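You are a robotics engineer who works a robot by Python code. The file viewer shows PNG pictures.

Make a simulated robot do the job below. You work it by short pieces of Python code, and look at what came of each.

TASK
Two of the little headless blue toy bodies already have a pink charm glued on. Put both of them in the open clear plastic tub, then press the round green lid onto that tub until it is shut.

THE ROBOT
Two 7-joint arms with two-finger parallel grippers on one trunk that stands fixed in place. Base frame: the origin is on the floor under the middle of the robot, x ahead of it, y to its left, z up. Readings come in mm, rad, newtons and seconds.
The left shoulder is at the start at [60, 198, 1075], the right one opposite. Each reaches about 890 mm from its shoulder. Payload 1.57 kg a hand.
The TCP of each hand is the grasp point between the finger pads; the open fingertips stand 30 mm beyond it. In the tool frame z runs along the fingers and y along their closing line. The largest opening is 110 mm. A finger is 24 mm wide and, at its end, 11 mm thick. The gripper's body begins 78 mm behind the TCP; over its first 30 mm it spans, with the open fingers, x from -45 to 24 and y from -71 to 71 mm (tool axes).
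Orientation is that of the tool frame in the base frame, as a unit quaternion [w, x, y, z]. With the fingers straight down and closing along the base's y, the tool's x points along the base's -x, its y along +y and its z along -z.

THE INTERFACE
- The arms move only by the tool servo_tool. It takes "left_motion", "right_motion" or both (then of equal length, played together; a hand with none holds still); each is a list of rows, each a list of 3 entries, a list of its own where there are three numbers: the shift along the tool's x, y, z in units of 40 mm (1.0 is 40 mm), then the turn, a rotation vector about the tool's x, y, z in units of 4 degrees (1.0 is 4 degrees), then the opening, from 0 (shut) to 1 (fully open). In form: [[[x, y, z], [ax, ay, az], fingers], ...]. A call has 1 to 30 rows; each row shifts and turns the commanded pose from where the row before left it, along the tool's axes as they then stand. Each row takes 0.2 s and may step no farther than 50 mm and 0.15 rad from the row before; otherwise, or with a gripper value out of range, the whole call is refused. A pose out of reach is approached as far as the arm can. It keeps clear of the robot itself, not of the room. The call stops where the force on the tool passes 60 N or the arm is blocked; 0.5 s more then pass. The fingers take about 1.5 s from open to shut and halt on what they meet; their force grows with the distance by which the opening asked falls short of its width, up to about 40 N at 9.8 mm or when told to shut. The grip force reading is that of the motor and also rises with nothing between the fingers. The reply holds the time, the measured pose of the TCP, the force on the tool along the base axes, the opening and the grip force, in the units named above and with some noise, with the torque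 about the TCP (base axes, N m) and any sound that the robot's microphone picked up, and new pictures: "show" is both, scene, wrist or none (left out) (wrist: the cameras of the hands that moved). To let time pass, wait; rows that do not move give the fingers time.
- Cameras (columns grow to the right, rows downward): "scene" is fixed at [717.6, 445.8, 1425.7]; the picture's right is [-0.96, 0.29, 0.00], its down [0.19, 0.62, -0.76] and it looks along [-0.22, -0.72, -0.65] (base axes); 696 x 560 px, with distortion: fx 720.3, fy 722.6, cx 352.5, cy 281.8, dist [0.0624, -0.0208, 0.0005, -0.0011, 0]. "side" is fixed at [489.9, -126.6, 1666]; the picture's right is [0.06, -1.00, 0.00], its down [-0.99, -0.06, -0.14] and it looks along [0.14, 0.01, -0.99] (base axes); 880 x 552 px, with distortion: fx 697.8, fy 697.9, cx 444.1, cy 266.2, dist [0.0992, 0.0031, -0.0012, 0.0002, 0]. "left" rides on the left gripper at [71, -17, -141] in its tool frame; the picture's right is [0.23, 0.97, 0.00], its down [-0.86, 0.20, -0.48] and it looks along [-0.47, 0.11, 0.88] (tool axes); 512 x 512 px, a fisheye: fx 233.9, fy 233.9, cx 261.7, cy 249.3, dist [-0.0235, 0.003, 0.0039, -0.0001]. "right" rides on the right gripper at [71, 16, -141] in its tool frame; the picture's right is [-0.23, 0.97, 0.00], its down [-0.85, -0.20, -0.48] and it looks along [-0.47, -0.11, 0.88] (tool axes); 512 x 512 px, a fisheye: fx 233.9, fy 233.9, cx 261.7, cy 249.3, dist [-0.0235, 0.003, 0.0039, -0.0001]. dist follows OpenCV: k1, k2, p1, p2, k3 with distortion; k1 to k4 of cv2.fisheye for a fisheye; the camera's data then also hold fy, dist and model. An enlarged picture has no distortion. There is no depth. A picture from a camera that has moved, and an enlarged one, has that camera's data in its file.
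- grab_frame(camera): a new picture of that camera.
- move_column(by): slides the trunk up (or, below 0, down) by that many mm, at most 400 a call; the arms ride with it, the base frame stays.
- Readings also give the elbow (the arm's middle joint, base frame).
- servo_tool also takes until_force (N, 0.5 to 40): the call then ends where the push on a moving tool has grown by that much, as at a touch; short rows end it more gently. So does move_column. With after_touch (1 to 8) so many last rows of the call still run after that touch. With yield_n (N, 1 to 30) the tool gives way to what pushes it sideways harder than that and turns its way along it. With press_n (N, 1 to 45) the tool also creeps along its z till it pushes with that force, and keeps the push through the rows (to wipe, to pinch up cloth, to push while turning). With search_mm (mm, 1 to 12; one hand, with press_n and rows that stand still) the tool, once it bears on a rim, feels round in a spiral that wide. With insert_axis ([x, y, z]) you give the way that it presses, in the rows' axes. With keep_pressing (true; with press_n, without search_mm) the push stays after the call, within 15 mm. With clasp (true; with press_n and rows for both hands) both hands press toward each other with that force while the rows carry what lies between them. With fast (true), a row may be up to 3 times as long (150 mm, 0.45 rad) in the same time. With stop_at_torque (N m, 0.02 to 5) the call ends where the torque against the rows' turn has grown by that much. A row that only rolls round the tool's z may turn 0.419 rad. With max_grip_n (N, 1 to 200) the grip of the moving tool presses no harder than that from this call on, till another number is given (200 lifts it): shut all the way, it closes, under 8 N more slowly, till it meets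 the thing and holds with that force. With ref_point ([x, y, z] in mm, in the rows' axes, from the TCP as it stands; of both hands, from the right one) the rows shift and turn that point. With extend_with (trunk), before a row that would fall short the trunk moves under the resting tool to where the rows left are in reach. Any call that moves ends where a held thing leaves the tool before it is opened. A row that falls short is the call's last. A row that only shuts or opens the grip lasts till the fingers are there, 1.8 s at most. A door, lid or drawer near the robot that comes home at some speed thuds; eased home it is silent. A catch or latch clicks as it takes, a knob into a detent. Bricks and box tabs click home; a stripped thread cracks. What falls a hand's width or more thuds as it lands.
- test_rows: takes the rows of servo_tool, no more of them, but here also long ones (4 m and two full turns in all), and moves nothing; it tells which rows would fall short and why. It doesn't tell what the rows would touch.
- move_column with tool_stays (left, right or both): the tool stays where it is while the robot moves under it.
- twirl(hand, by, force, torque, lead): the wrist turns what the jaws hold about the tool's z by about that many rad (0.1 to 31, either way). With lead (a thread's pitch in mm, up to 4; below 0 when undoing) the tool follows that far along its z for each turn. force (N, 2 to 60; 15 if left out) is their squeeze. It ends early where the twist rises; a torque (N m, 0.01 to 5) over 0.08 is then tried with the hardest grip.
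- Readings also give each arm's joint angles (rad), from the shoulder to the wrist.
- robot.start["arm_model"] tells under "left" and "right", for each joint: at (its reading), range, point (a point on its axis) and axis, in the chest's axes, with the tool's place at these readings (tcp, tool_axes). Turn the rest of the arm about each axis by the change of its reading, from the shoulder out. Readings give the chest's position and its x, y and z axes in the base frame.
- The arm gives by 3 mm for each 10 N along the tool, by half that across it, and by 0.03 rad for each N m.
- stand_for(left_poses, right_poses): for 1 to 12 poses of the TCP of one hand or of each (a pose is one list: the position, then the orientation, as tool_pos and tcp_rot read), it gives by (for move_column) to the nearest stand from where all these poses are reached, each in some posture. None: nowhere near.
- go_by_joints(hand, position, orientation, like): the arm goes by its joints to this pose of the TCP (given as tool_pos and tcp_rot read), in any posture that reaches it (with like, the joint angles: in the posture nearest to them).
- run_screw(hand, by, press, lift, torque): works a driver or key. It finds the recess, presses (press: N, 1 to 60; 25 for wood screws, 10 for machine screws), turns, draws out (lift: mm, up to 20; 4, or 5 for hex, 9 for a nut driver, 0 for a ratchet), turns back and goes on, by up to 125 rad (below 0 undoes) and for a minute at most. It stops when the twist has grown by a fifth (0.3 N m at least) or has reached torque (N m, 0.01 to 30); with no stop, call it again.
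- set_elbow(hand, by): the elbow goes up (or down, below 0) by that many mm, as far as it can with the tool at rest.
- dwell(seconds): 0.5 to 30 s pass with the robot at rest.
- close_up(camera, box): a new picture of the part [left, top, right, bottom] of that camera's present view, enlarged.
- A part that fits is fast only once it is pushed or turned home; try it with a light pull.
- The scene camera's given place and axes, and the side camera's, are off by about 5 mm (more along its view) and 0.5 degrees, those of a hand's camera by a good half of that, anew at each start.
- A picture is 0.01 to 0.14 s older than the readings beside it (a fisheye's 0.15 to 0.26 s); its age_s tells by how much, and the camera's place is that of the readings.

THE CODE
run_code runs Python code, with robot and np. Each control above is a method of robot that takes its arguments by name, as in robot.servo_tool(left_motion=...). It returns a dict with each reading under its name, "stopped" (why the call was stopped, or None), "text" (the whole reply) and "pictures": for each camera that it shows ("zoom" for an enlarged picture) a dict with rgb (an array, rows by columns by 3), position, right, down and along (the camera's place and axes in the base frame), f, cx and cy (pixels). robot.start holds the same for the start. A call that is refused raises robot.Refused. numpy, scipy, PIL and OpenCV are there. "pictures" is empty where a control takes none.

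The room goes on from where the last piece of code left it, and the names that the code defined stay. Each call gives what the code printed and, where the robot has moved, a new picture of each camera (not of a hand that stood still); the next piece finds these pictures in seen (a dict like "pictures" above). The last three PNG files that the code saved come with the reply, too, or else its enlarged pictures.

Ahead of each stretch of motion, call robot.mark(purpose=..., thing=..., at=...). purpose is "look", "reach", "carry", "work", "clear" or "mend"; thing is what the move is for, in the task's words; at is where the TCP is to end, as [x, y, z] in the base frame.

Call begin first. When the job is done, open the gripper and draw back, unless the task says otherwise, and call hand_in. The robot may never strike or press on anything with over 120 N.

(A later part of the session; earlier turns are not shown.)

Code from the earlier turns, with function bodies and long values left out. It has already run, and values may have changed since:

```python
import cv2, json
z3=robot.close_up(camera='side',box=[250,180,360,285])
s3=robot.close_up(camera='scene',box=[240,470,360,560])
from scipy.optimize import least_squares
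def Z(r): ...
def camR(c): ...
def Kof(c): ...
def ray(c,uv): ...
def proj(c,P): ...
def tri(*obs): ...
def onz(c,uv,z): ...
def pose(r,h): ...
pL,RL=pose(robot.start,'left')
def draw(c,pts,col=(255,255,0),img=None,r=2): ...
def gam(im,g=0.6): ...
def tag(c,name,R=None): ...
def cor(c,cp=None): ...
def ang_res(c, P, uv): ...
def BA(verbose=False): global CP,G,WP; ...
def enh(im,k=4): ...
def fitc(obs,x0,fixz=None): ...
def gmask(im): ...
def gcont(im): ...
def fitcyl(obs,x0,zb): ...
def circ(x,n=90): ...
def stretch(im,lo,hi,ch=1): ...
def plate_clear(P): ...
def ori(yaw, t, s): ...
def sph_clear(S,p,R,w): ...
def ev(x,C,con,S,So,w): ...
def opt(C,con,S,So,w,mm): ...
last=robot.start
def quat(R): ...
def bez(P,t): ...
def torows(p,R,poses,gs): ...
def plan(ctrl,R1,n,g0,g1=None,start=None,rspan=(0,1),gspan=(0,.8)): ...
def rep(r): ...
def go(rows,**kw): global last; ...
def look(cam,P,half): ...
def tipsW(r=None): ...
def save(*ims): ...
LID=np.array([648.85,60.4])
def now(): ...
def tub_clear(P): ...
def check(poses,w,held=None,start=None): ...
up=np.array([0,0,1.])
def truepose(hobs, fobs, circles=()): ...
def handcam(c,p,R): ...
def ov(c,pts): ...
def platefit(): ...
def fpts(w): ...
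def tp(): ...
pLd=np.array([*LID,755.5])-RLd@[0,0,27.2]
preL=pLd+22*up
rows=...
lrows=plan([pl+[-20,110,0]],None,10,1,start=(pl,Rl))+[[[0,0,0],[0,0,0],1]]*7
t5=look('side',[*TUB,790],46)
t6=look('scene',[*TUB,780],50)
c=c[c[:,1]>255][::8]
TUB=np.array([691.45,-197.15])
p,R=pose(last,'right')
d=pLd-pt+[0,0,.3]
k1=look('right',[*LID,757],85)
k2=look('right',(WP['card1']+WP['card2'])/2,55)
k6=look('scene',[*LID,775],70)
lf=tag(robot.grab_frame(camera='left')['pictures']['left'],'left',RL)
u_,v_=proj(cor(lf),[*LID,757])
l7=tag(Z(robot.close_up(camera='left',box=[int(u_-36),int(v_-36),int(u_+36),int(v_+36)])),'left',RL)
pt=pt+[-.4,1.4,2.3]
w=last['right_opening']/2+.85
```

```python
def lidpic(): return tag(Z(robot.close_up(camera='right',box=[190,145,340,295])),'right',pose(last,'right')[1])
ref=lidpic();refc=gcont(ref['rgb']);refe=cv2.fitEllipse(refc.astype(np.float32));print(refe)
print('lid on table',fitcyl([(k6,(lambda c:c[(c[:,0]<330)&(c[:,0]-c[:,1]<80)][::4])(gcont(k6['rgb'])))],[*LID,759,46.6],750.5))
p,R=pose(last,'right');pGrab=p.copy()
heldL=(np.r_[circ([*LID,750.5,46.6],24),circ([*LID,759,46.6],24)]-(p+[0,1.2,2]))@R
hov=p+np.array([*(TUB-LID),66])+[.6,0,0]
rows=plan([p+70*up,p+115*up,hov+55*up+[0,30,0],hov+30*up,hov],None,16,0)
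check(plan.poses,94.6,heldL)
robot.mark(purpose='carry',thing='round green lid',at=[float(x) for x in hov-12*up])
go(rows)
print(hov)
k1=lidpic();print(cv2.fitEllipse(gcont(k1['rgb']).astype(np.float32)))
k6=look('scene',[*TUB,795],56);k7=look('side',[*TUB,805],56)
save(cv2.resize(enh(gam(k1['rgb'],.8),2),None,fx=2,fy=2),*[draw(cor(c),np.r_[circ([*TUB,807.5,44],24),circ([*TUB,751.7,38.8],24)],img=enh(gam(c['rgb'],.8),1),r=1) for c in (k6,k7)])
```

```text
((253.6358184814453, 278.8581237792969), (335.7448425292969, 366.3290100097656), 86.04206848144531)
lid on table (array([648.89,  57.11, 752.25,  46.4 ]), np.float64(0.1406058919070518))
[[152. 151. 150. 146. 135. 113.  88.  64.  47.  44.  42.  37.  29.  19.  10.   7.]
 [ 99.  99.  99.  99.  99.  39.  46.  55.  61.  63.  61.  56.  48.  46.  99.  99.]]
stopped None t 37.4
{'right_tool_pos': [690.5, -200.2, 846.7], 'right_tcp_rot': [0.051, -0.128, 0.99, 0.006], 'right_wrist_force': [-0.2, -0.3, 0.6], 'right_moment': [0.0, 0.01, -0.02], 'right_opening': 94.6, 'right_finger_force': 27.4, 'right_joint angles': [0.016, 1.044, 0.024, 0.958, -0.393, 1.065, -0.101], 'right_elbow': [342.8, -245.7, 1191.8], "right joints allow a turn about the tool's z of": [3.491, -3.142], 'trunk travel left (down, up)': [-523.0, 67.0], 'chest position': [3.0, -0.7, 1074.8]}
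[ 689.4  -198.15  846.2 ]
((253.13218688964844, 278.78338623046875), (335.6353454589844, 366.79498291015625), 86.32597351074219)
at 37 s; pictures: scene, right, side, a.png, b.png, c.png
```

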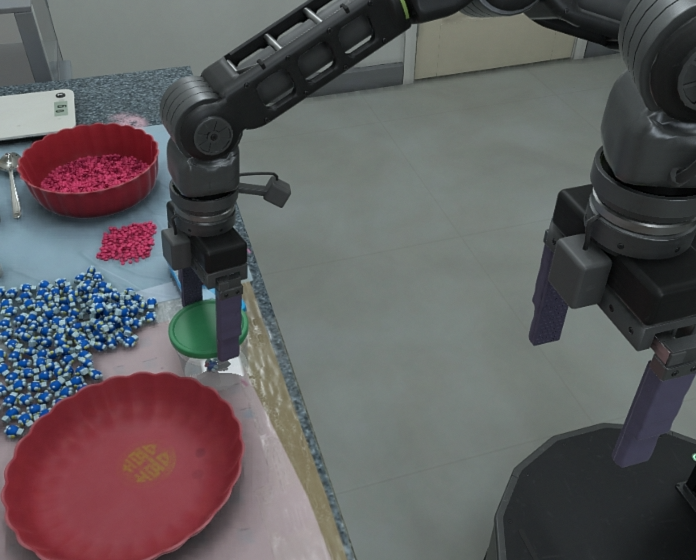

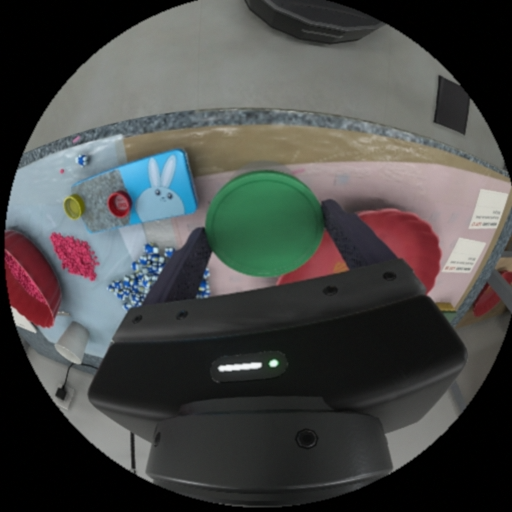

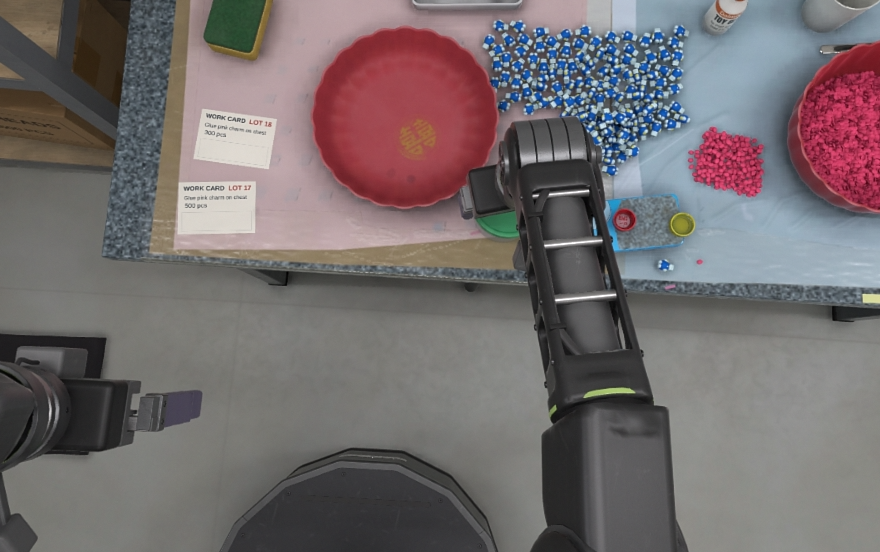

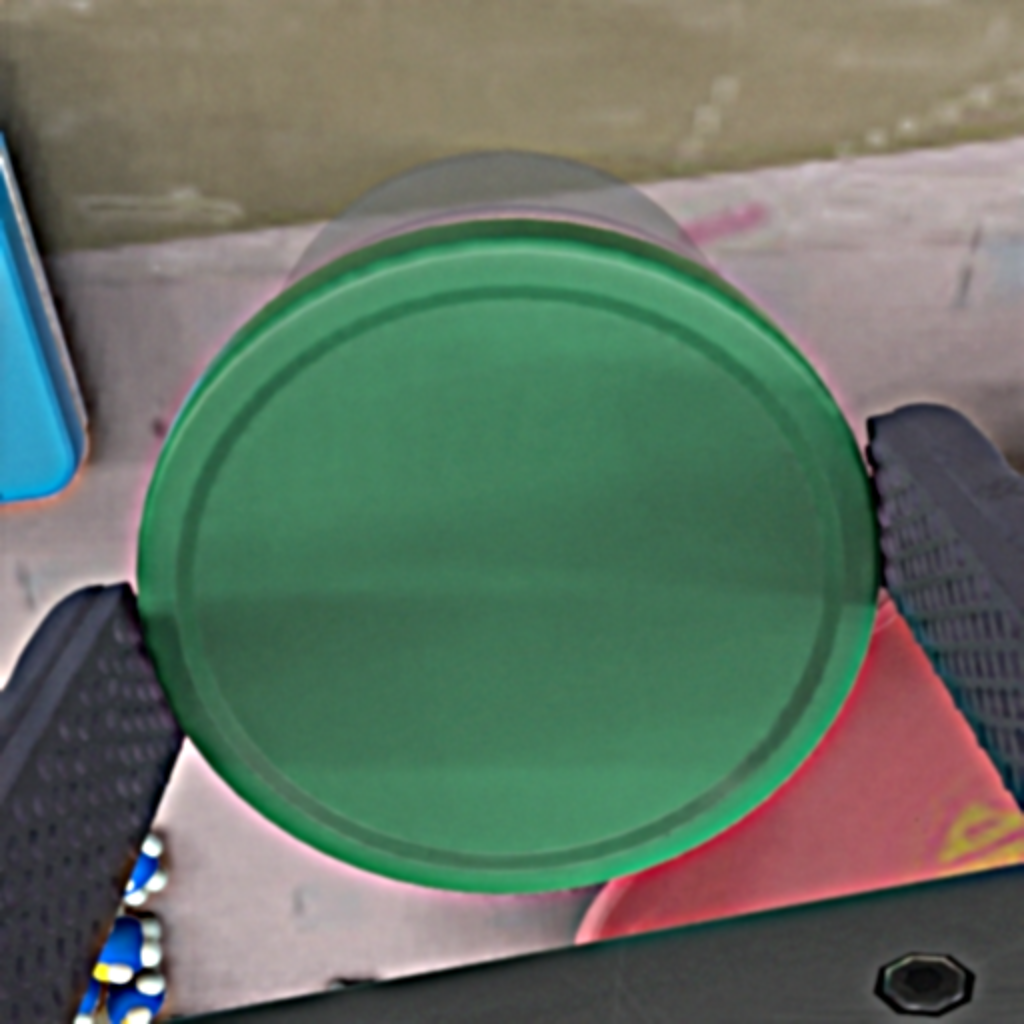

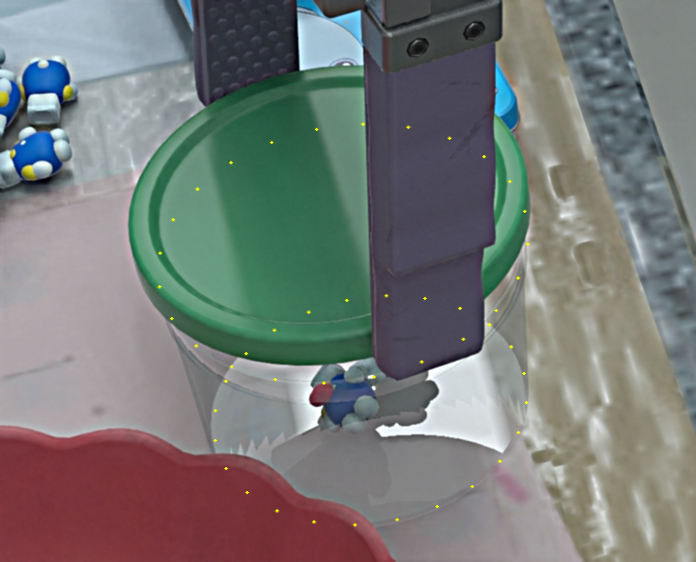

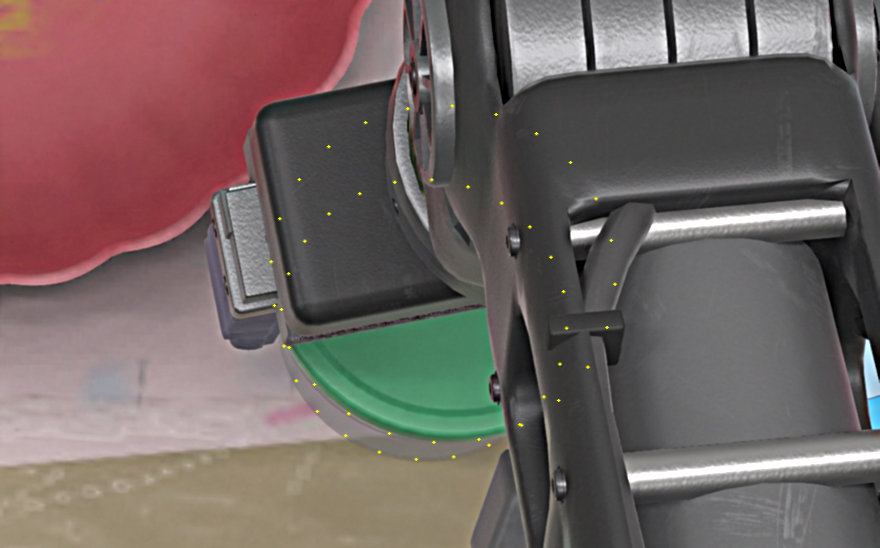

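```python
def cylres(cc,uv,x,H=8.4,Rr=46.6):
    return np.min([np.linalg.norm(onz(cc,uv,z)[:,:2]-x[:2],axis=1) for z in np.linspace(x[2],x[2]+H,8)],axis=0)-Rr
def fitlid(cams,x0):
    obs=[(cc,gcont(cc['rgb'])[::3]) for cc in cams];x=np.array(x0,float)
    for th in (4,2,1,.7):
        o2=[(cc,uv[np.abs(cylres(cc,uv,x))<th]) for cc,uv in obs]
        s=least_squares(lambda x:np.concatenate([cylres(cc,uv,x) for cc,uv in o2 if len(uv)>1]),x,loss='soft_l1',f_scale=.3);x=s.x
    return x,[len(uv) for _,uv in o2],round(float(np.sqrt(np.mean(s.fun**2))),2)
print('check on table',fitlid([cor(Z(z3)),cor(Z(s3))],[*LID,750.5]))
x=fitlid([cor(k6),cor(k7)],[*TUB,817]);print(x,x[0][:2]-TUB)
k2=look('right',WP['eye1'],24);k3=look('right',WP['pink'],24);k4=look('right',(WP['lone']+WP['strip'])/2,24);k5=look('right',WP['tape'],24)
pt,Rt=pose(last,'right')
save(np.vstack([np.hstack([ov(k2,[WP['eye1'],WP['eye2']]),ov(k3,[WP['pink']])]),np.hstack([ov(k4,[WP['lone'],WP['strip']]),ov(k5,[WP['tape']])])]))
```

```text
check on table (array([648.87,  60.44, 751.31]), [350, 329], 0.27)
(array([ 692.97, -198.17,  815.79]), [173, 75], 0.25) [ 1.52 -1.02]
at 37 s; pictures: a.png
```

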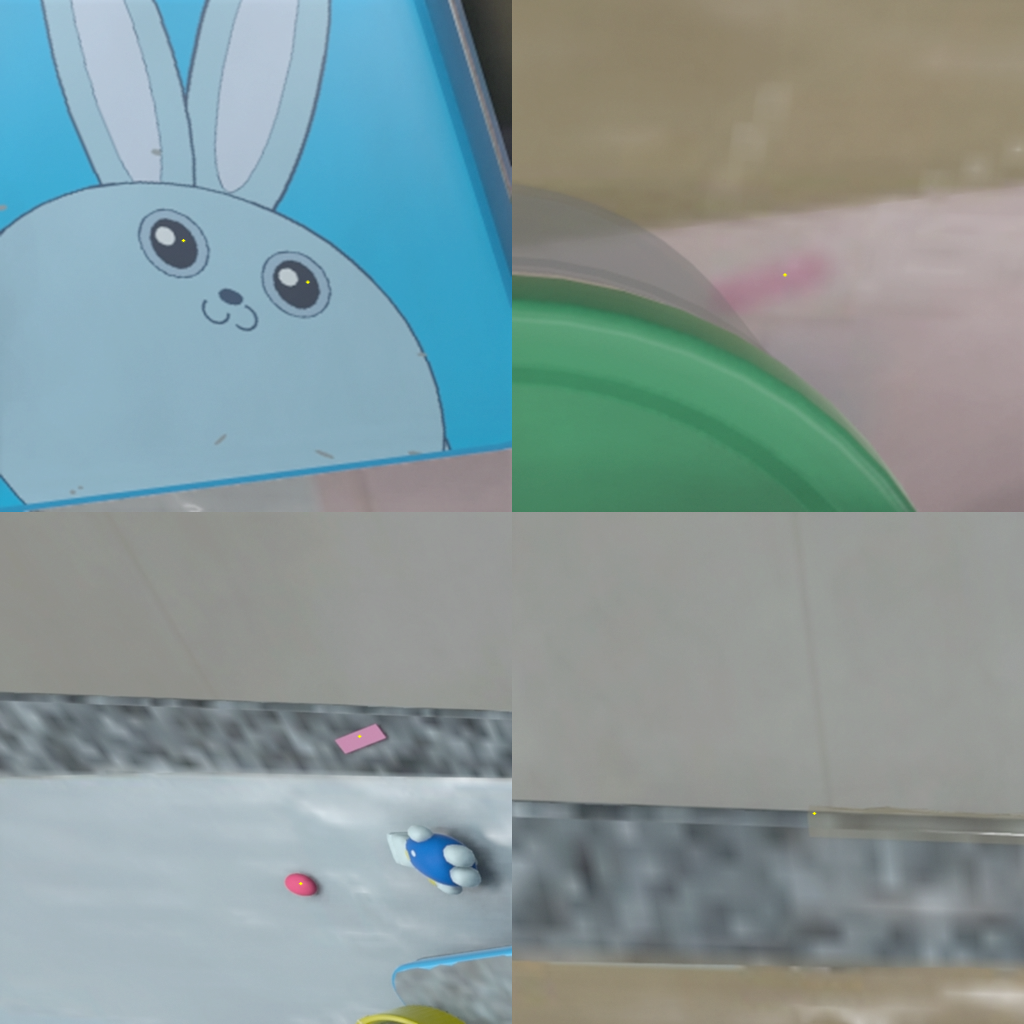

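```python
ws=72.35-(110-94.6)/2
pt,Rt=truepose([(k2,(296,284),WP['eye1']),(k2,(174,243),WP['eye2']),(k3,(772-512,283),WP['pink']),(k4,(300.5,884.5-512),WP['lone']),(k4,(360.5,739-512),WP['strip'])],[(k6,(418,47),[-6.52,ws,-70.8]),(k6,(476,31),[6.52,ws,-70.8])])
print(pt)
print(fitlid([handcam(k1,pt,Rt)],[693,-198,816]),fitlid([handcam(k1,pt,Rt),cor(k6)],[693,-198,816]),fitlid([handcam(k1,pt,Rt),cor(k6),cor(k7)],[693,-198,816]))
```

```text
pose corr [-1.24  1.44  1.19  0.02 -0.05  0.15] res [ 0.9  0.3  0.5  0.3 -0.6 -0.2 -0.1 -0.1 -0.5 -0.1  0.2  0.4 -0.4  0. ]
[ 689.26 -198.76  847.89]
(array([ 692.61, -198.3 ,  815.94]), [302], 0.17) (array([ 692.73, -198.27,  815.74]), [305, 175], 0.22) (array([ 692.82, -198.3 ,  815.69]), [306, 174, 75], 0.24)
at 37 s; pictures: none, as the robot has not moved
```

```python
p,R=pose(last,'right');pH=p.copy()
off=np.array([-1.5,1.1,0])
ps=[p+off*a-z*up for a,z in((.6,1.5),(1,4),(1,6.5),(1,8.5),(1,10),(1,11.5),(1,13),(1,14.5),(1,16),(1,17.5))]
robot.mark(purpose='carry',thing='round green lid',at=[float(x) for x in ps[-3]])
go(torows(p,R,[(q,R) for q in ps],[0]*len(ps)),until_force=4)
def lidlook(zg):
    global k1,k6,k7
    k1=lidpic();print(cv2.fitEllipse(gcont(k1['rgb']).astype(np.float32)))
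    k6=look('scene',[*TUB,795],56);k7=look('side',[*TUB,805],56)
    x=fitlid([cor(k6),cor(k7)],[*TUB,zg]);print(x,x[0][:2]-TUB)
    save(cv2.resize(enh(gam(k1['rgb'],.8),1),None,fx=1.5,fy=1.5),*[draw(cor(c),np.r_[circ([*TUB,807.5,44],24),circ([*TUB,751.7,38.8],24)],img=enh(gam(c['rgb'],.8),1),r=1) for c in (k6,k7)])
lidlook(815.7+pose(last,'right')[0][2]-pH[2])
```

```text
stopped stopped in row 10 (right hand): the force on the tool changed by as much as was asked; the commanded pose now lies on the row's line, as far along as the tool got t 39.9
{'right_tool_pos': [689.2, -197.1, 832.1], 'right_tcp_rot': [0.051, -0.128, 0.99, 0.006], 'right_wrist_force': [0.6, 0.7, 0.1], 'right_moment': [0.04, 0.03, 0.03], 'right_opening': 94.6, 'right_finger_force': 27.4, 'right_joint angles': [0.017, 1.061, 0.021, 0.969, -0.394, 1.038, -0.096], 'right_elbow': [346.8, -244.4, 1185.8], "right joints allow a turn about the tool's z of": [3.491, -3.142], 'trunk travel left (down, up)': [-524.0, 66.0], 'chest position': [3.0, -0.6, 1074.8], 'stopped in row 10 (right hand)': "the force on the tool changed by as much as was asked; the commanded pose now lies on the row's line, as far along as the tool got"}
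((253.00946044921875, 279.0120849609375), (335.2538757324219, 365.0639953613281), 87.02293395996094)
(array([ 692.24, -195.77,  802.55]), [169, 73], 0.27) [0.79 1.38]
at 40 s; pictures: scene, right, side, a.png, b.png, c.png
```

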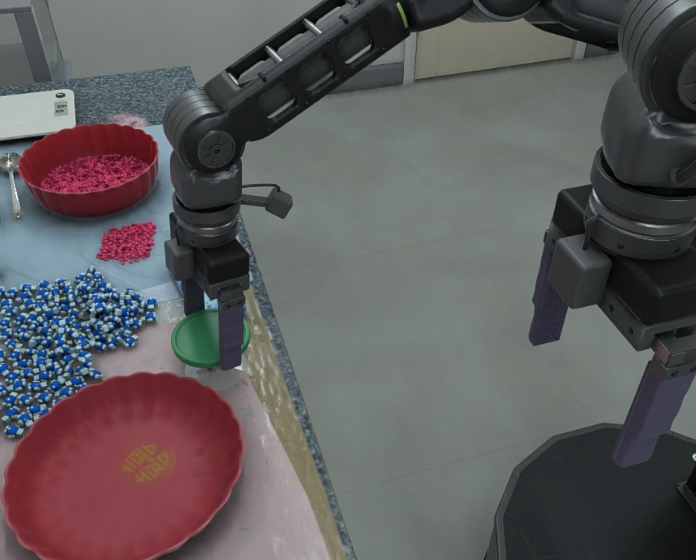

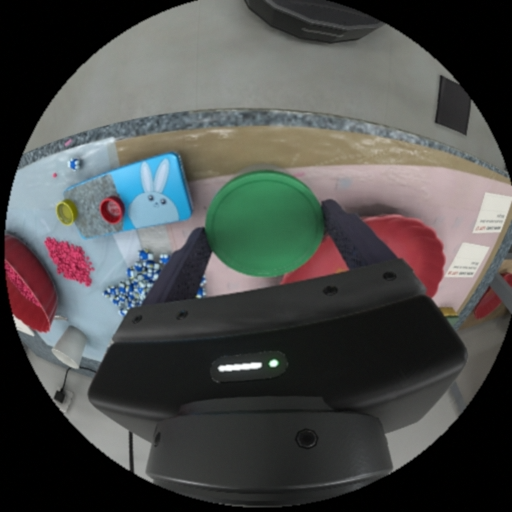

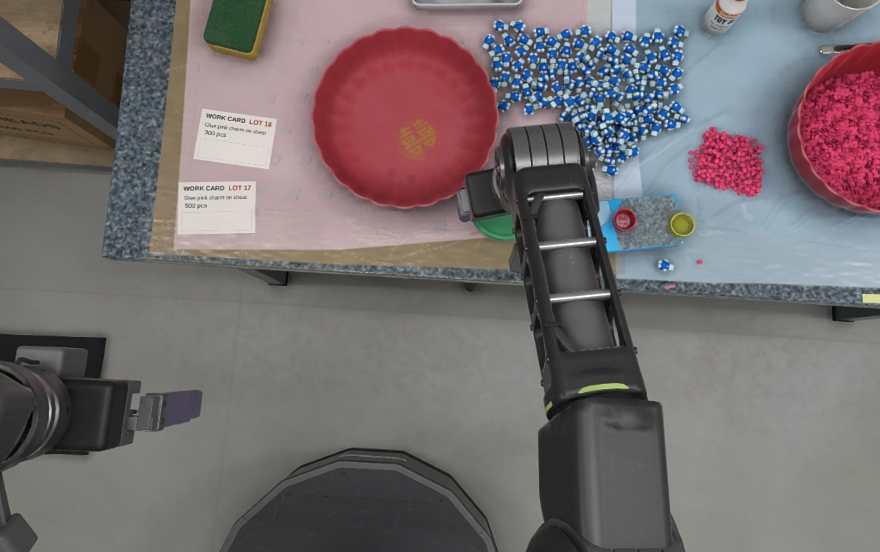

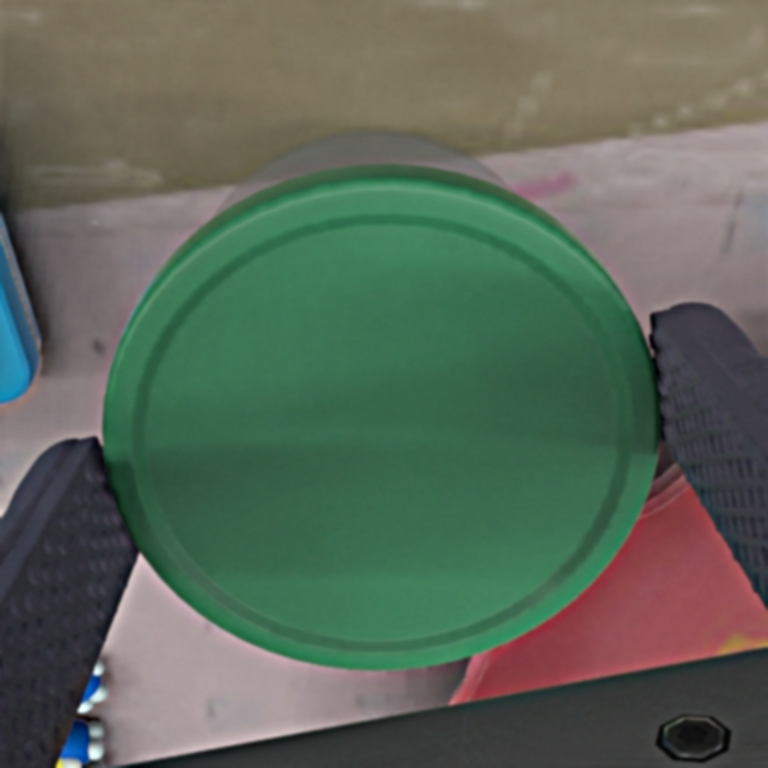

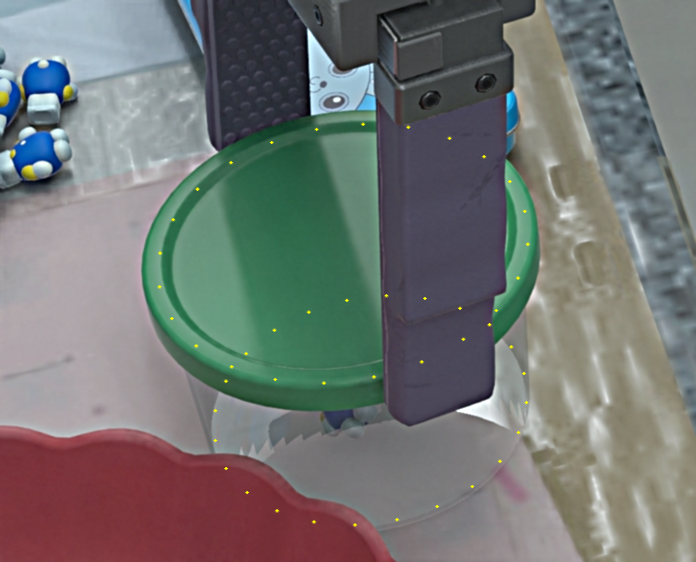

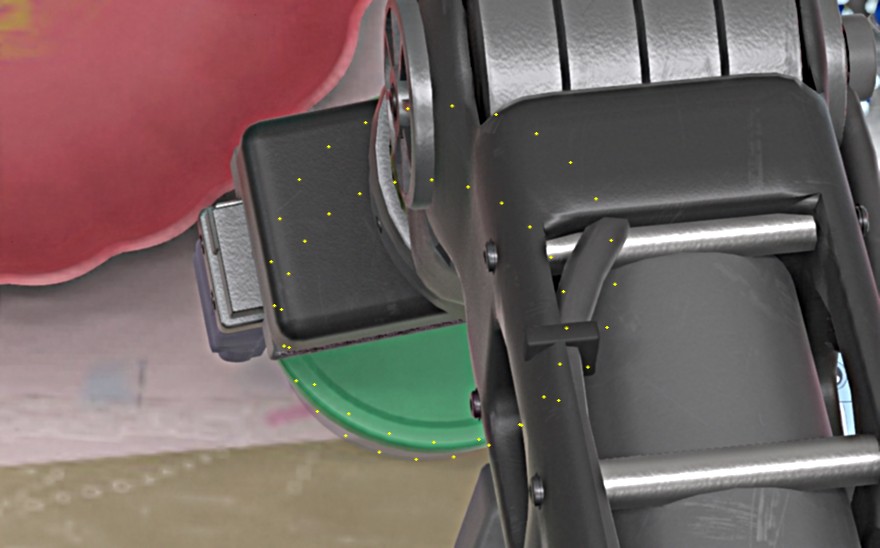

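```python
p,R=pose(last,'right');pT=p.copy()
robot.mark(purpose='work',thing='round green lid',at=[float(x) for x in p-2*up])
go([[[0,0,0],[0,0,0],0]]*6,press_n=30,insert_axis=[float(x) for x in R.T@(-up)],max_grip_n=40)
print(last['text'])
lidlook(801.5)
```

```text
stopped None t 41.2
{'right_tool_pos': [689.5, -198.3, 833.0], 'right_tcp_rot': [0.054, -0.129, 0.99, 0.008], 'right_wrist_force': [-5.4, -0.6, 28.8], 'right_mean force': [-4.09, -0.12, 21.03], 'right_moment': [0.03, 0.22, 0.01], 'right_opening': 94.4, 'right_finger_force': 39.0, 'right_joint angles': [0.023, 1.077, 0.021, 0.949, -0.393, 1.037, -0.103], 'right_elbow': [347.9, -244.6, 1179.0], "right joints allow a turn about the tool's z of": [3.491, -3.142], 'trunk travel left (down, up)': [-524.0, 66.0], 'chest position': [-0.0, 0.1, 1076.1], 'heard': 'snap'}
clock: 41.2
left_tool_pos: [437.9, 155.2, 1038.3]
left_tcp_rot: [0.0, 0.0, 1.0, 0.0]
left_wrist_force: [-0.3, 0.3, -0.3]
left_mean force: [0.03, 0.05, 0.04]
left_moment: [-0.03, 0.0, -0.04]
left_opening: 109.9
left_finger_force: 0.0
left_joint angles: [-0.695, 0.162, -0.443, 1.902, -0.29, 1.197, 0.374]
left_elbow: [132.2, 263.9, 1371.6]
right_tool_pos: [689.5, -198.3, 833.0]
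right_tcp_rot: [0.054, -0.129, 0.99, 0.008]
right_wrist_force: [-5.4, -0.6, 28.8]
right_mean force: [-4.09, -0.12, 21.03]
right_moment: [0.03, 0.22, 0.01]
right_opening: 94.4
right_finger_force: 39.0
right_joint angles: [0.023, 1.077, 0.021, 0.949, -0.393, 1.037, -0.103]
right_elbow: [347.9, -244.6, 1179.0]
right joints allow a turn about the tool's z of: [3.491, -3.142]
trunk travel left (down, up): [-524.0, 66.0]
chest position: [-0.0, 0.1, 1076.1]
chest axes: [[1.0, -0.0001, 0.0007], [0.0001, 1.0, -0.0006], [-0.0007, 0.0006, 1.0]]
heard: snap
((252.87518310546875, 278.77398681640625), (334.6105651855469, 365.81005859375), 86.401611328125)
(array([ 693.01, -195.91,  800.92]), [167, 71], 0.26) [1.56 1.24]
at 41 s; pictures: scene, side, a.png, b.png, c.png
```

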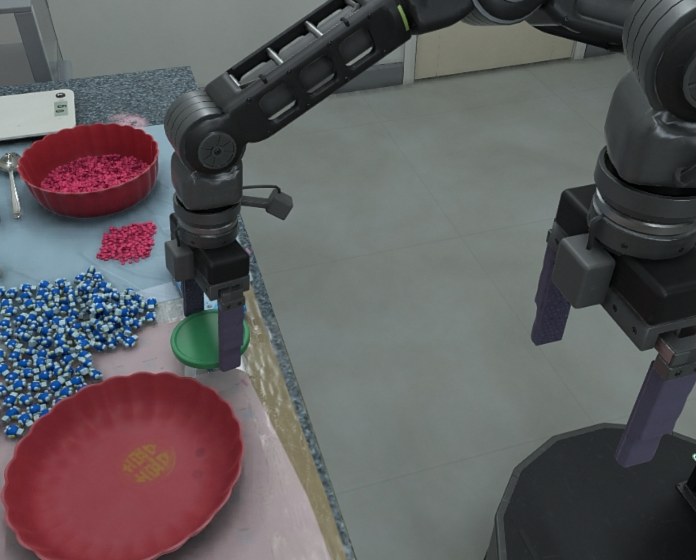

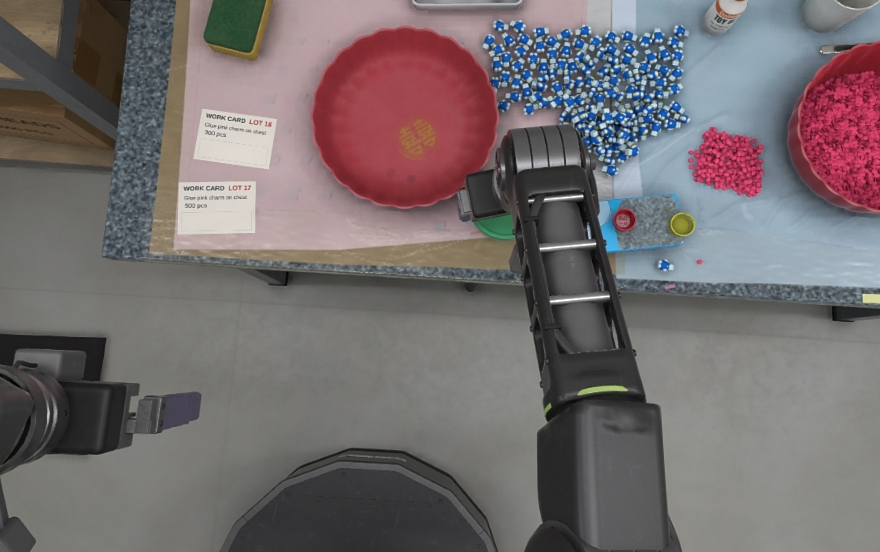

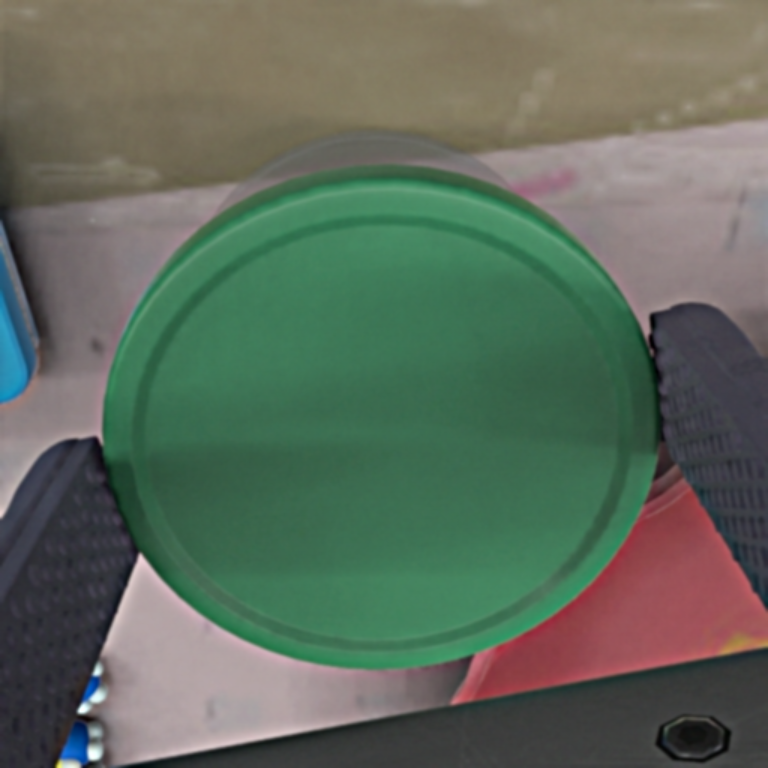

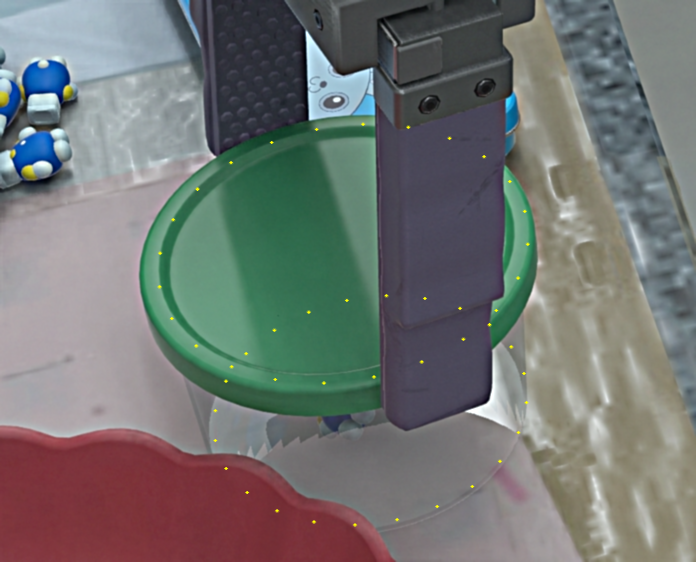

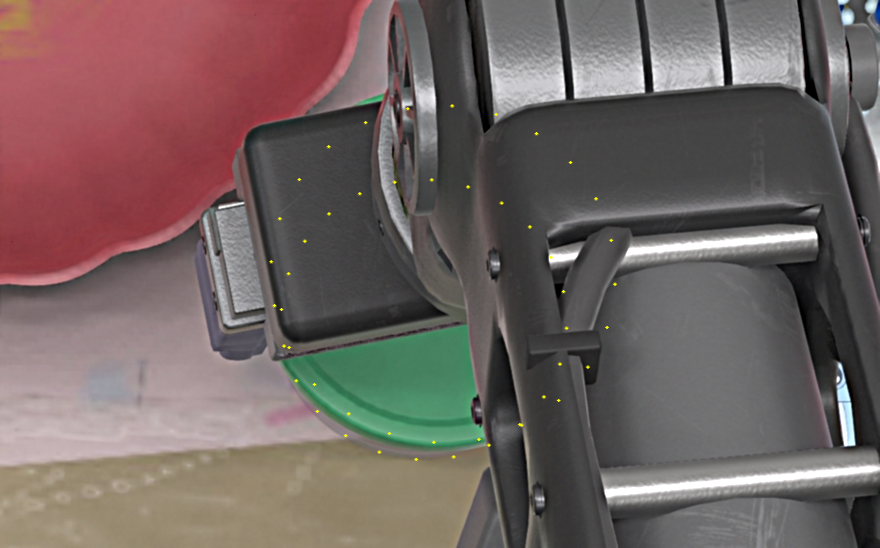

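```python
p,R=pose(last,'right')
robot.mark(purpose='work',thing='round green lid',at=[float(x) for x in p+7*up])
go(plan([p+15*up],None,5,0))
lidlook(800.9+pose(last,'right')[0][2]-830.5)
```

```text
stopped None t 42.4
{'right_tool_pos': [690.9, -196.8, 831.6], 'right_tcp_rot': [0.052, -0.13, 0.99, 0.008], 'right_wrist_force': [-0.4, 1.2, 3.1], 'right_moment': [0.08, -0.05, 0.03], 'right_opening': 94.4, 'right_finger_force': 39.2, 'right_joint angles': [0.019, 1.066, 0.019, 0.96, -0.391, 1.037, -0.101], 'right_elbow': [345.8, -243.7, 1185.0], "right joints allow a turn about the tool's z of": [3.491, -3.142], 'trunk travel left (down, up)': [-524.0, 66.0], 'chest position': [1.0, 0.8, 1075.5]}
((253.0157928466797, 278.6874694824219), (334.6075744628906, 366.6927185058594), 86.36514282226562)
(array([ 693.61, -195.88,  801.18]), [171, 72], 0.26) [2.16 1.27]
at 42 s; pictures: scene, side, a.png, b.png, c.png
```

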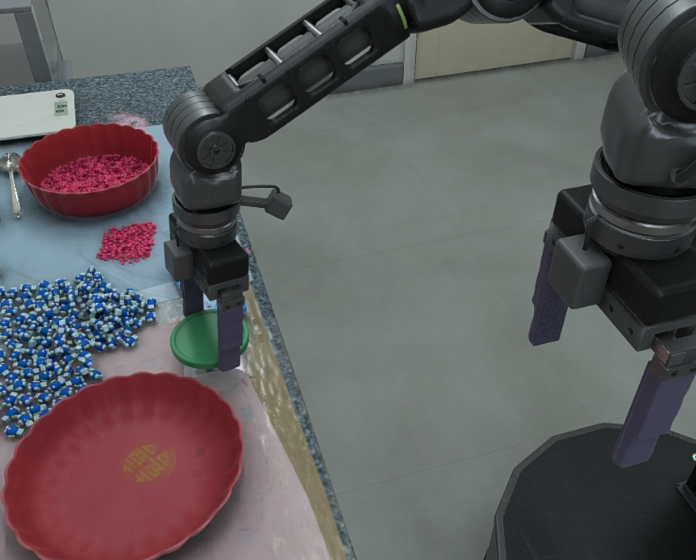

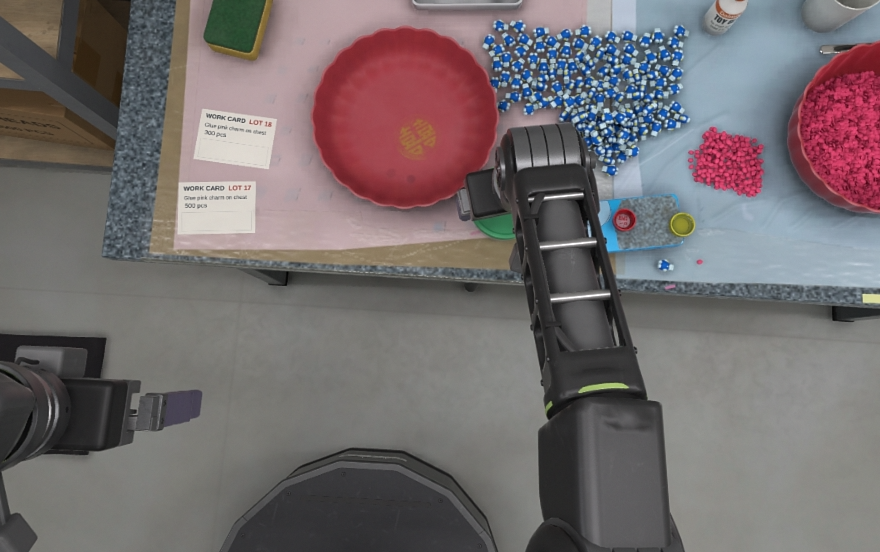

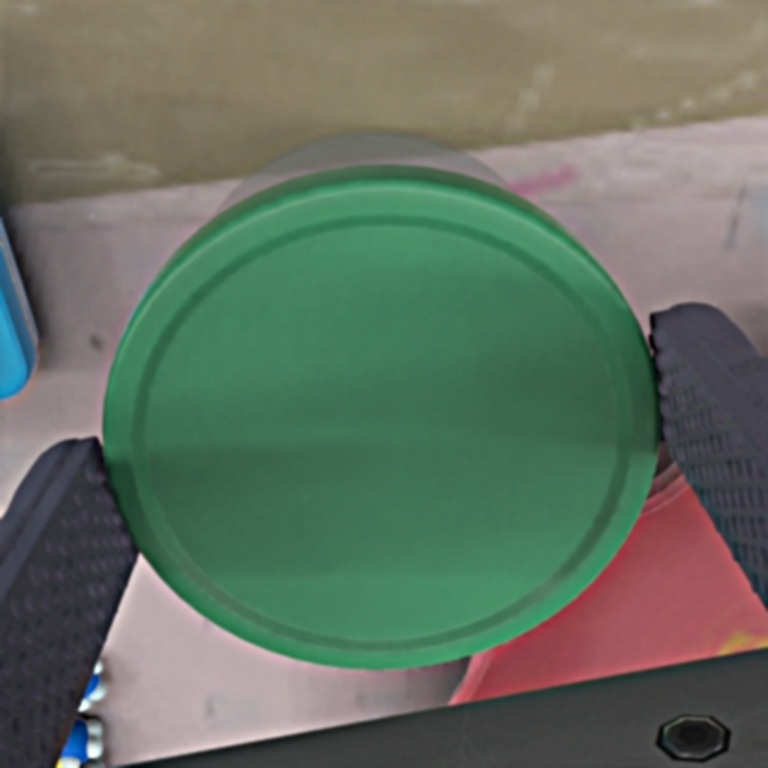

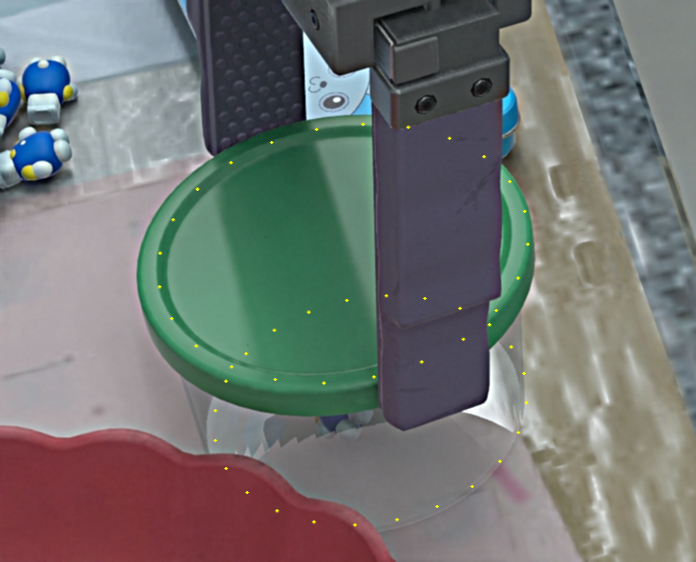

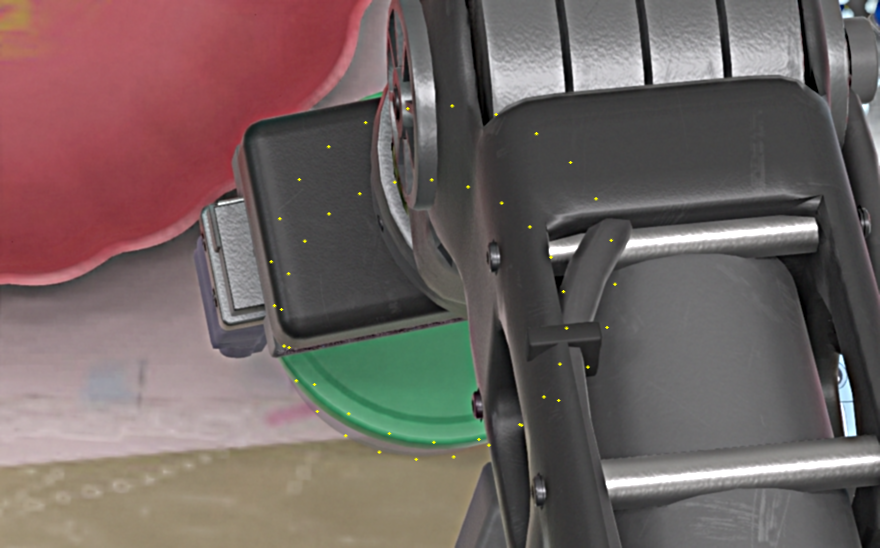

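```python
p,R=pose(last,'right')
robot.mark(purpose='work',thing='round green lid',at=[float(x) for x in p+7*up])
go(plan([p+10*up],None,4,0))
lidlook(801.1+pose(last,'right')[0][2]-831.6)
```

```text
stopped None t 43.6
{'right_tool_pos': [688.4, -199.2, 840.7], 'right_tcp_rot': [0.05, -0.128, 0.99, 0.008], 'right_wrist_force': [0.1, 0.1, 0.2], 'right_moment': [0.01, -0.03, -0.01], 'right_opening': 94.4, 'right_finger_force': 39.1, 'right_joint angles': [0.014, 1.052, 0.019, 0.963, -0.391, 1.052, -0.099], 'right_elbow': [342.8, -241.6, 1188.6], "right joints allow a turn about the tool's z of": [3.491, -3.142], 'trunk travel left (down, up)': [-524.0, 66.0], 'chest position': [1.4, 0.6, 1075.7]}
((252.9519500732422, 278.6529235839844), (334.75274658203125, 365.2862548828125), 86.45845794677734)
(array([ 692.49, -196.83,  809.25]), [175, 73], 0.26) [1.04 0.32]
at 44 s; pictures: scene, right, side, a.png, b.png, c.png
```

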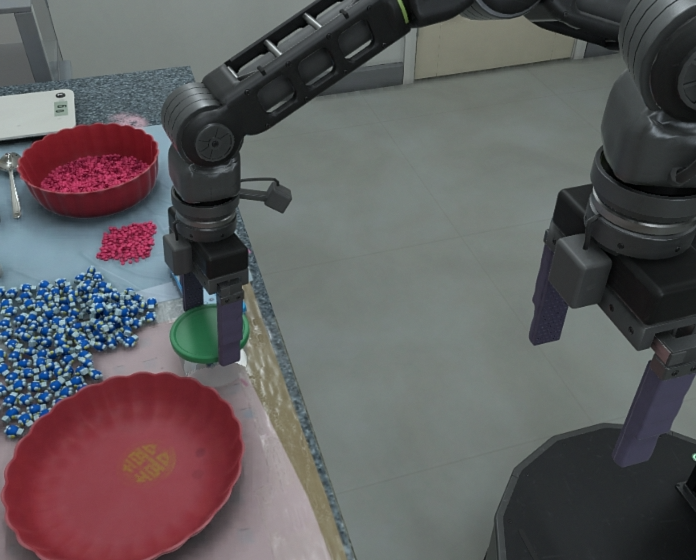

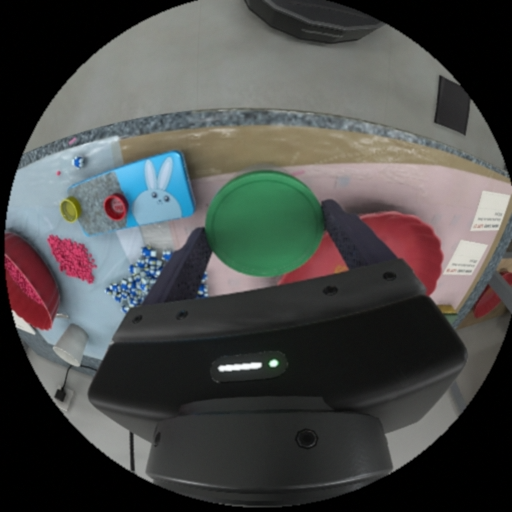

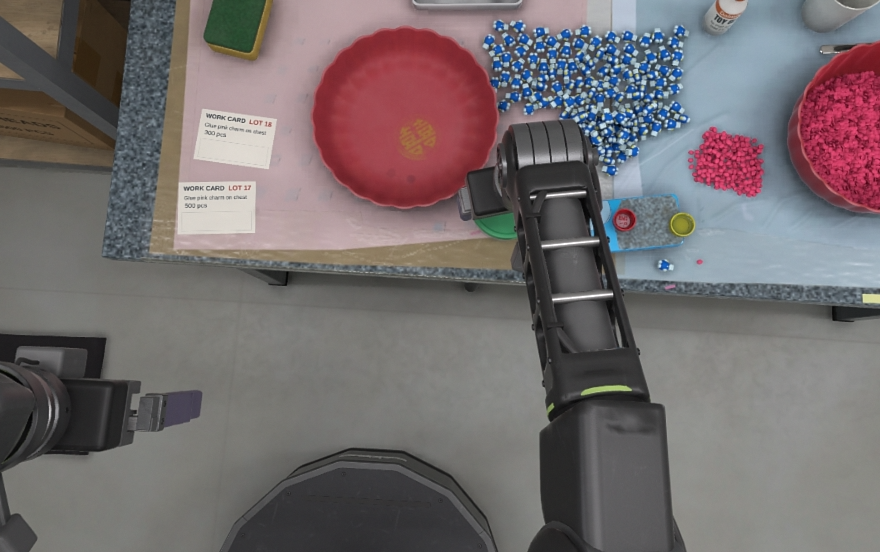

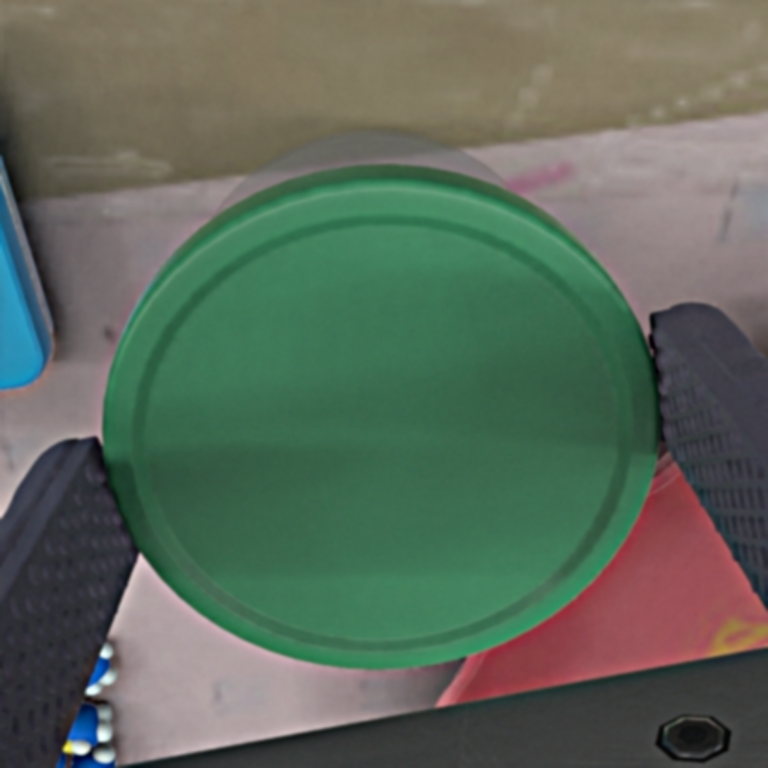

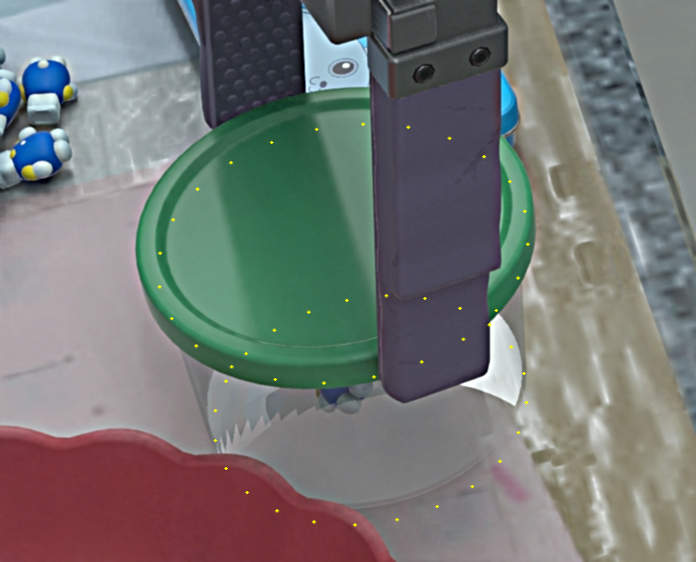

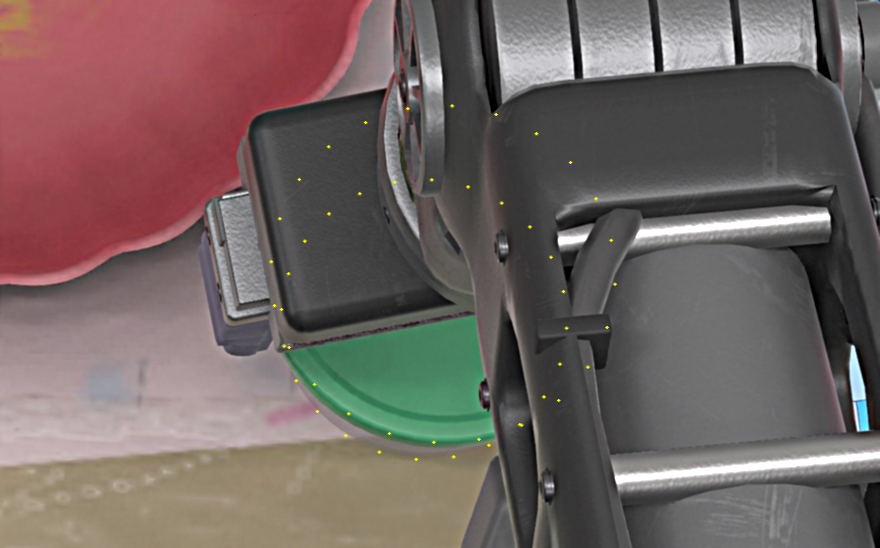

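```python
p,R=pose(last,'right')
tg=p+np.array([-2,-1,-9.8])
robot.mark(purpose='carry',thing='shut clear plastic tub',at=[float(x) for x in tg])
go(plan([tg],None,5,0))
p,R=pose(last,'right')
end=p+np.array([-110,-45,110])
robot.mark(purpose='clear',thing='round green lid',at=[float(x) for x in end])
go([[[0,0,0],[0,0,0],1]])
if last['right_opening']>105:
    go(plan([p+55*up,p+100*up+[-30,-10,0],end],None,10,1))
e1=look('side',[*TUB,795],52);e2=look('scene',[*TUB,785],50);e3=look('right',[*TUB,780],50)
print(fitlid([cor(e1),cor(e2)],[*TUB,801]))
save(e1['rgb'],enh(gam(e2['rgb'],.8),1),cv2.resize(enh(gam(e3['rgb'],.8),1),None,fx=1.5,fy=1.5))
```

```text
stopped None t 44.9
{'right_tool_pos': [687.4, -198.2, 833.2], 'right_tcp_rot': [0.051, -0.128, 0.99, 0.008], 'right_wrist_force': [-1.0, 0.3, 2.2], 'right_moment': [0.01, 0.02, -0.01], 'right_opening': 94.4, 'right_finger_force': 39.1, 'right_joint angles': [0.019, 1.056, 0.016, 0.981, -0.391, 1.03, -0.098], 'right_elbow': [344.6, -245.6, 1186.0], "right joints allow a turn about the tool's z of": [3.491, -3.142], 'trunk travel left (down, up)': [-524.0, 66.0], 'chest position': [1.2, 0.7, 1075.7]}
stopped None t 45.9
{'right_tool_pos': [686.3, -198.1, 831.6], 'right_tcp_rot': [0.05, -0.129, 0.99, 0.007], 'right_wrist_force': [0.8, -0.5, 0.4], 'right_mean force': [-0.38, 0.11, 0.71], 'right_moment': [0.0, 0.0, -0.01], 'right_opening': 110.0, 'right_finger_force': 0.1, 'right_joint angles': [0.019, 1.058, 0.016, 0.979, -0.391, 1.031, -0.098], 'right_elbow': [344.6, -245.6, 1186.0], "right joints allow a turn about the tool's z of": [3.491, -3.142], 'trunk travel left (down, up)': [-524.0, 66.0], 'chest position': [1.3, 0.7, 1075.7]}
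stopped None t 48.3
{'right_tool_pos': [578.3, -244.4, 941.7], 'right_tcp_rot': [0.05, -0.128, 0.99, 0.007], 'right_wrist_force': [0.4, 0.3, -0.2], 'right_moment': [-0.03, 0.01, 0.0], 'right_opening': 110.0, 'right_finger_force': 0.0, 'right_joint angles': [0.028, 0.51, 0.003, 1.571, -0.387, 0.984, -0.096], 'right_elbow': [241.3, -287.0, 1310.4], "right joints allow a turn about the tool's z of": [4.014, -3.142], 'trunk travel left (down, up)': [-524.0, 66.0], 'chest position': [0.9, 0.5, 1075.7]}
(array([ 690.65, -196.69,  801.85]), [374, 352], 0.2)
at 48 s; pictures: scene, right, side, a.png, b.png, c.png
```

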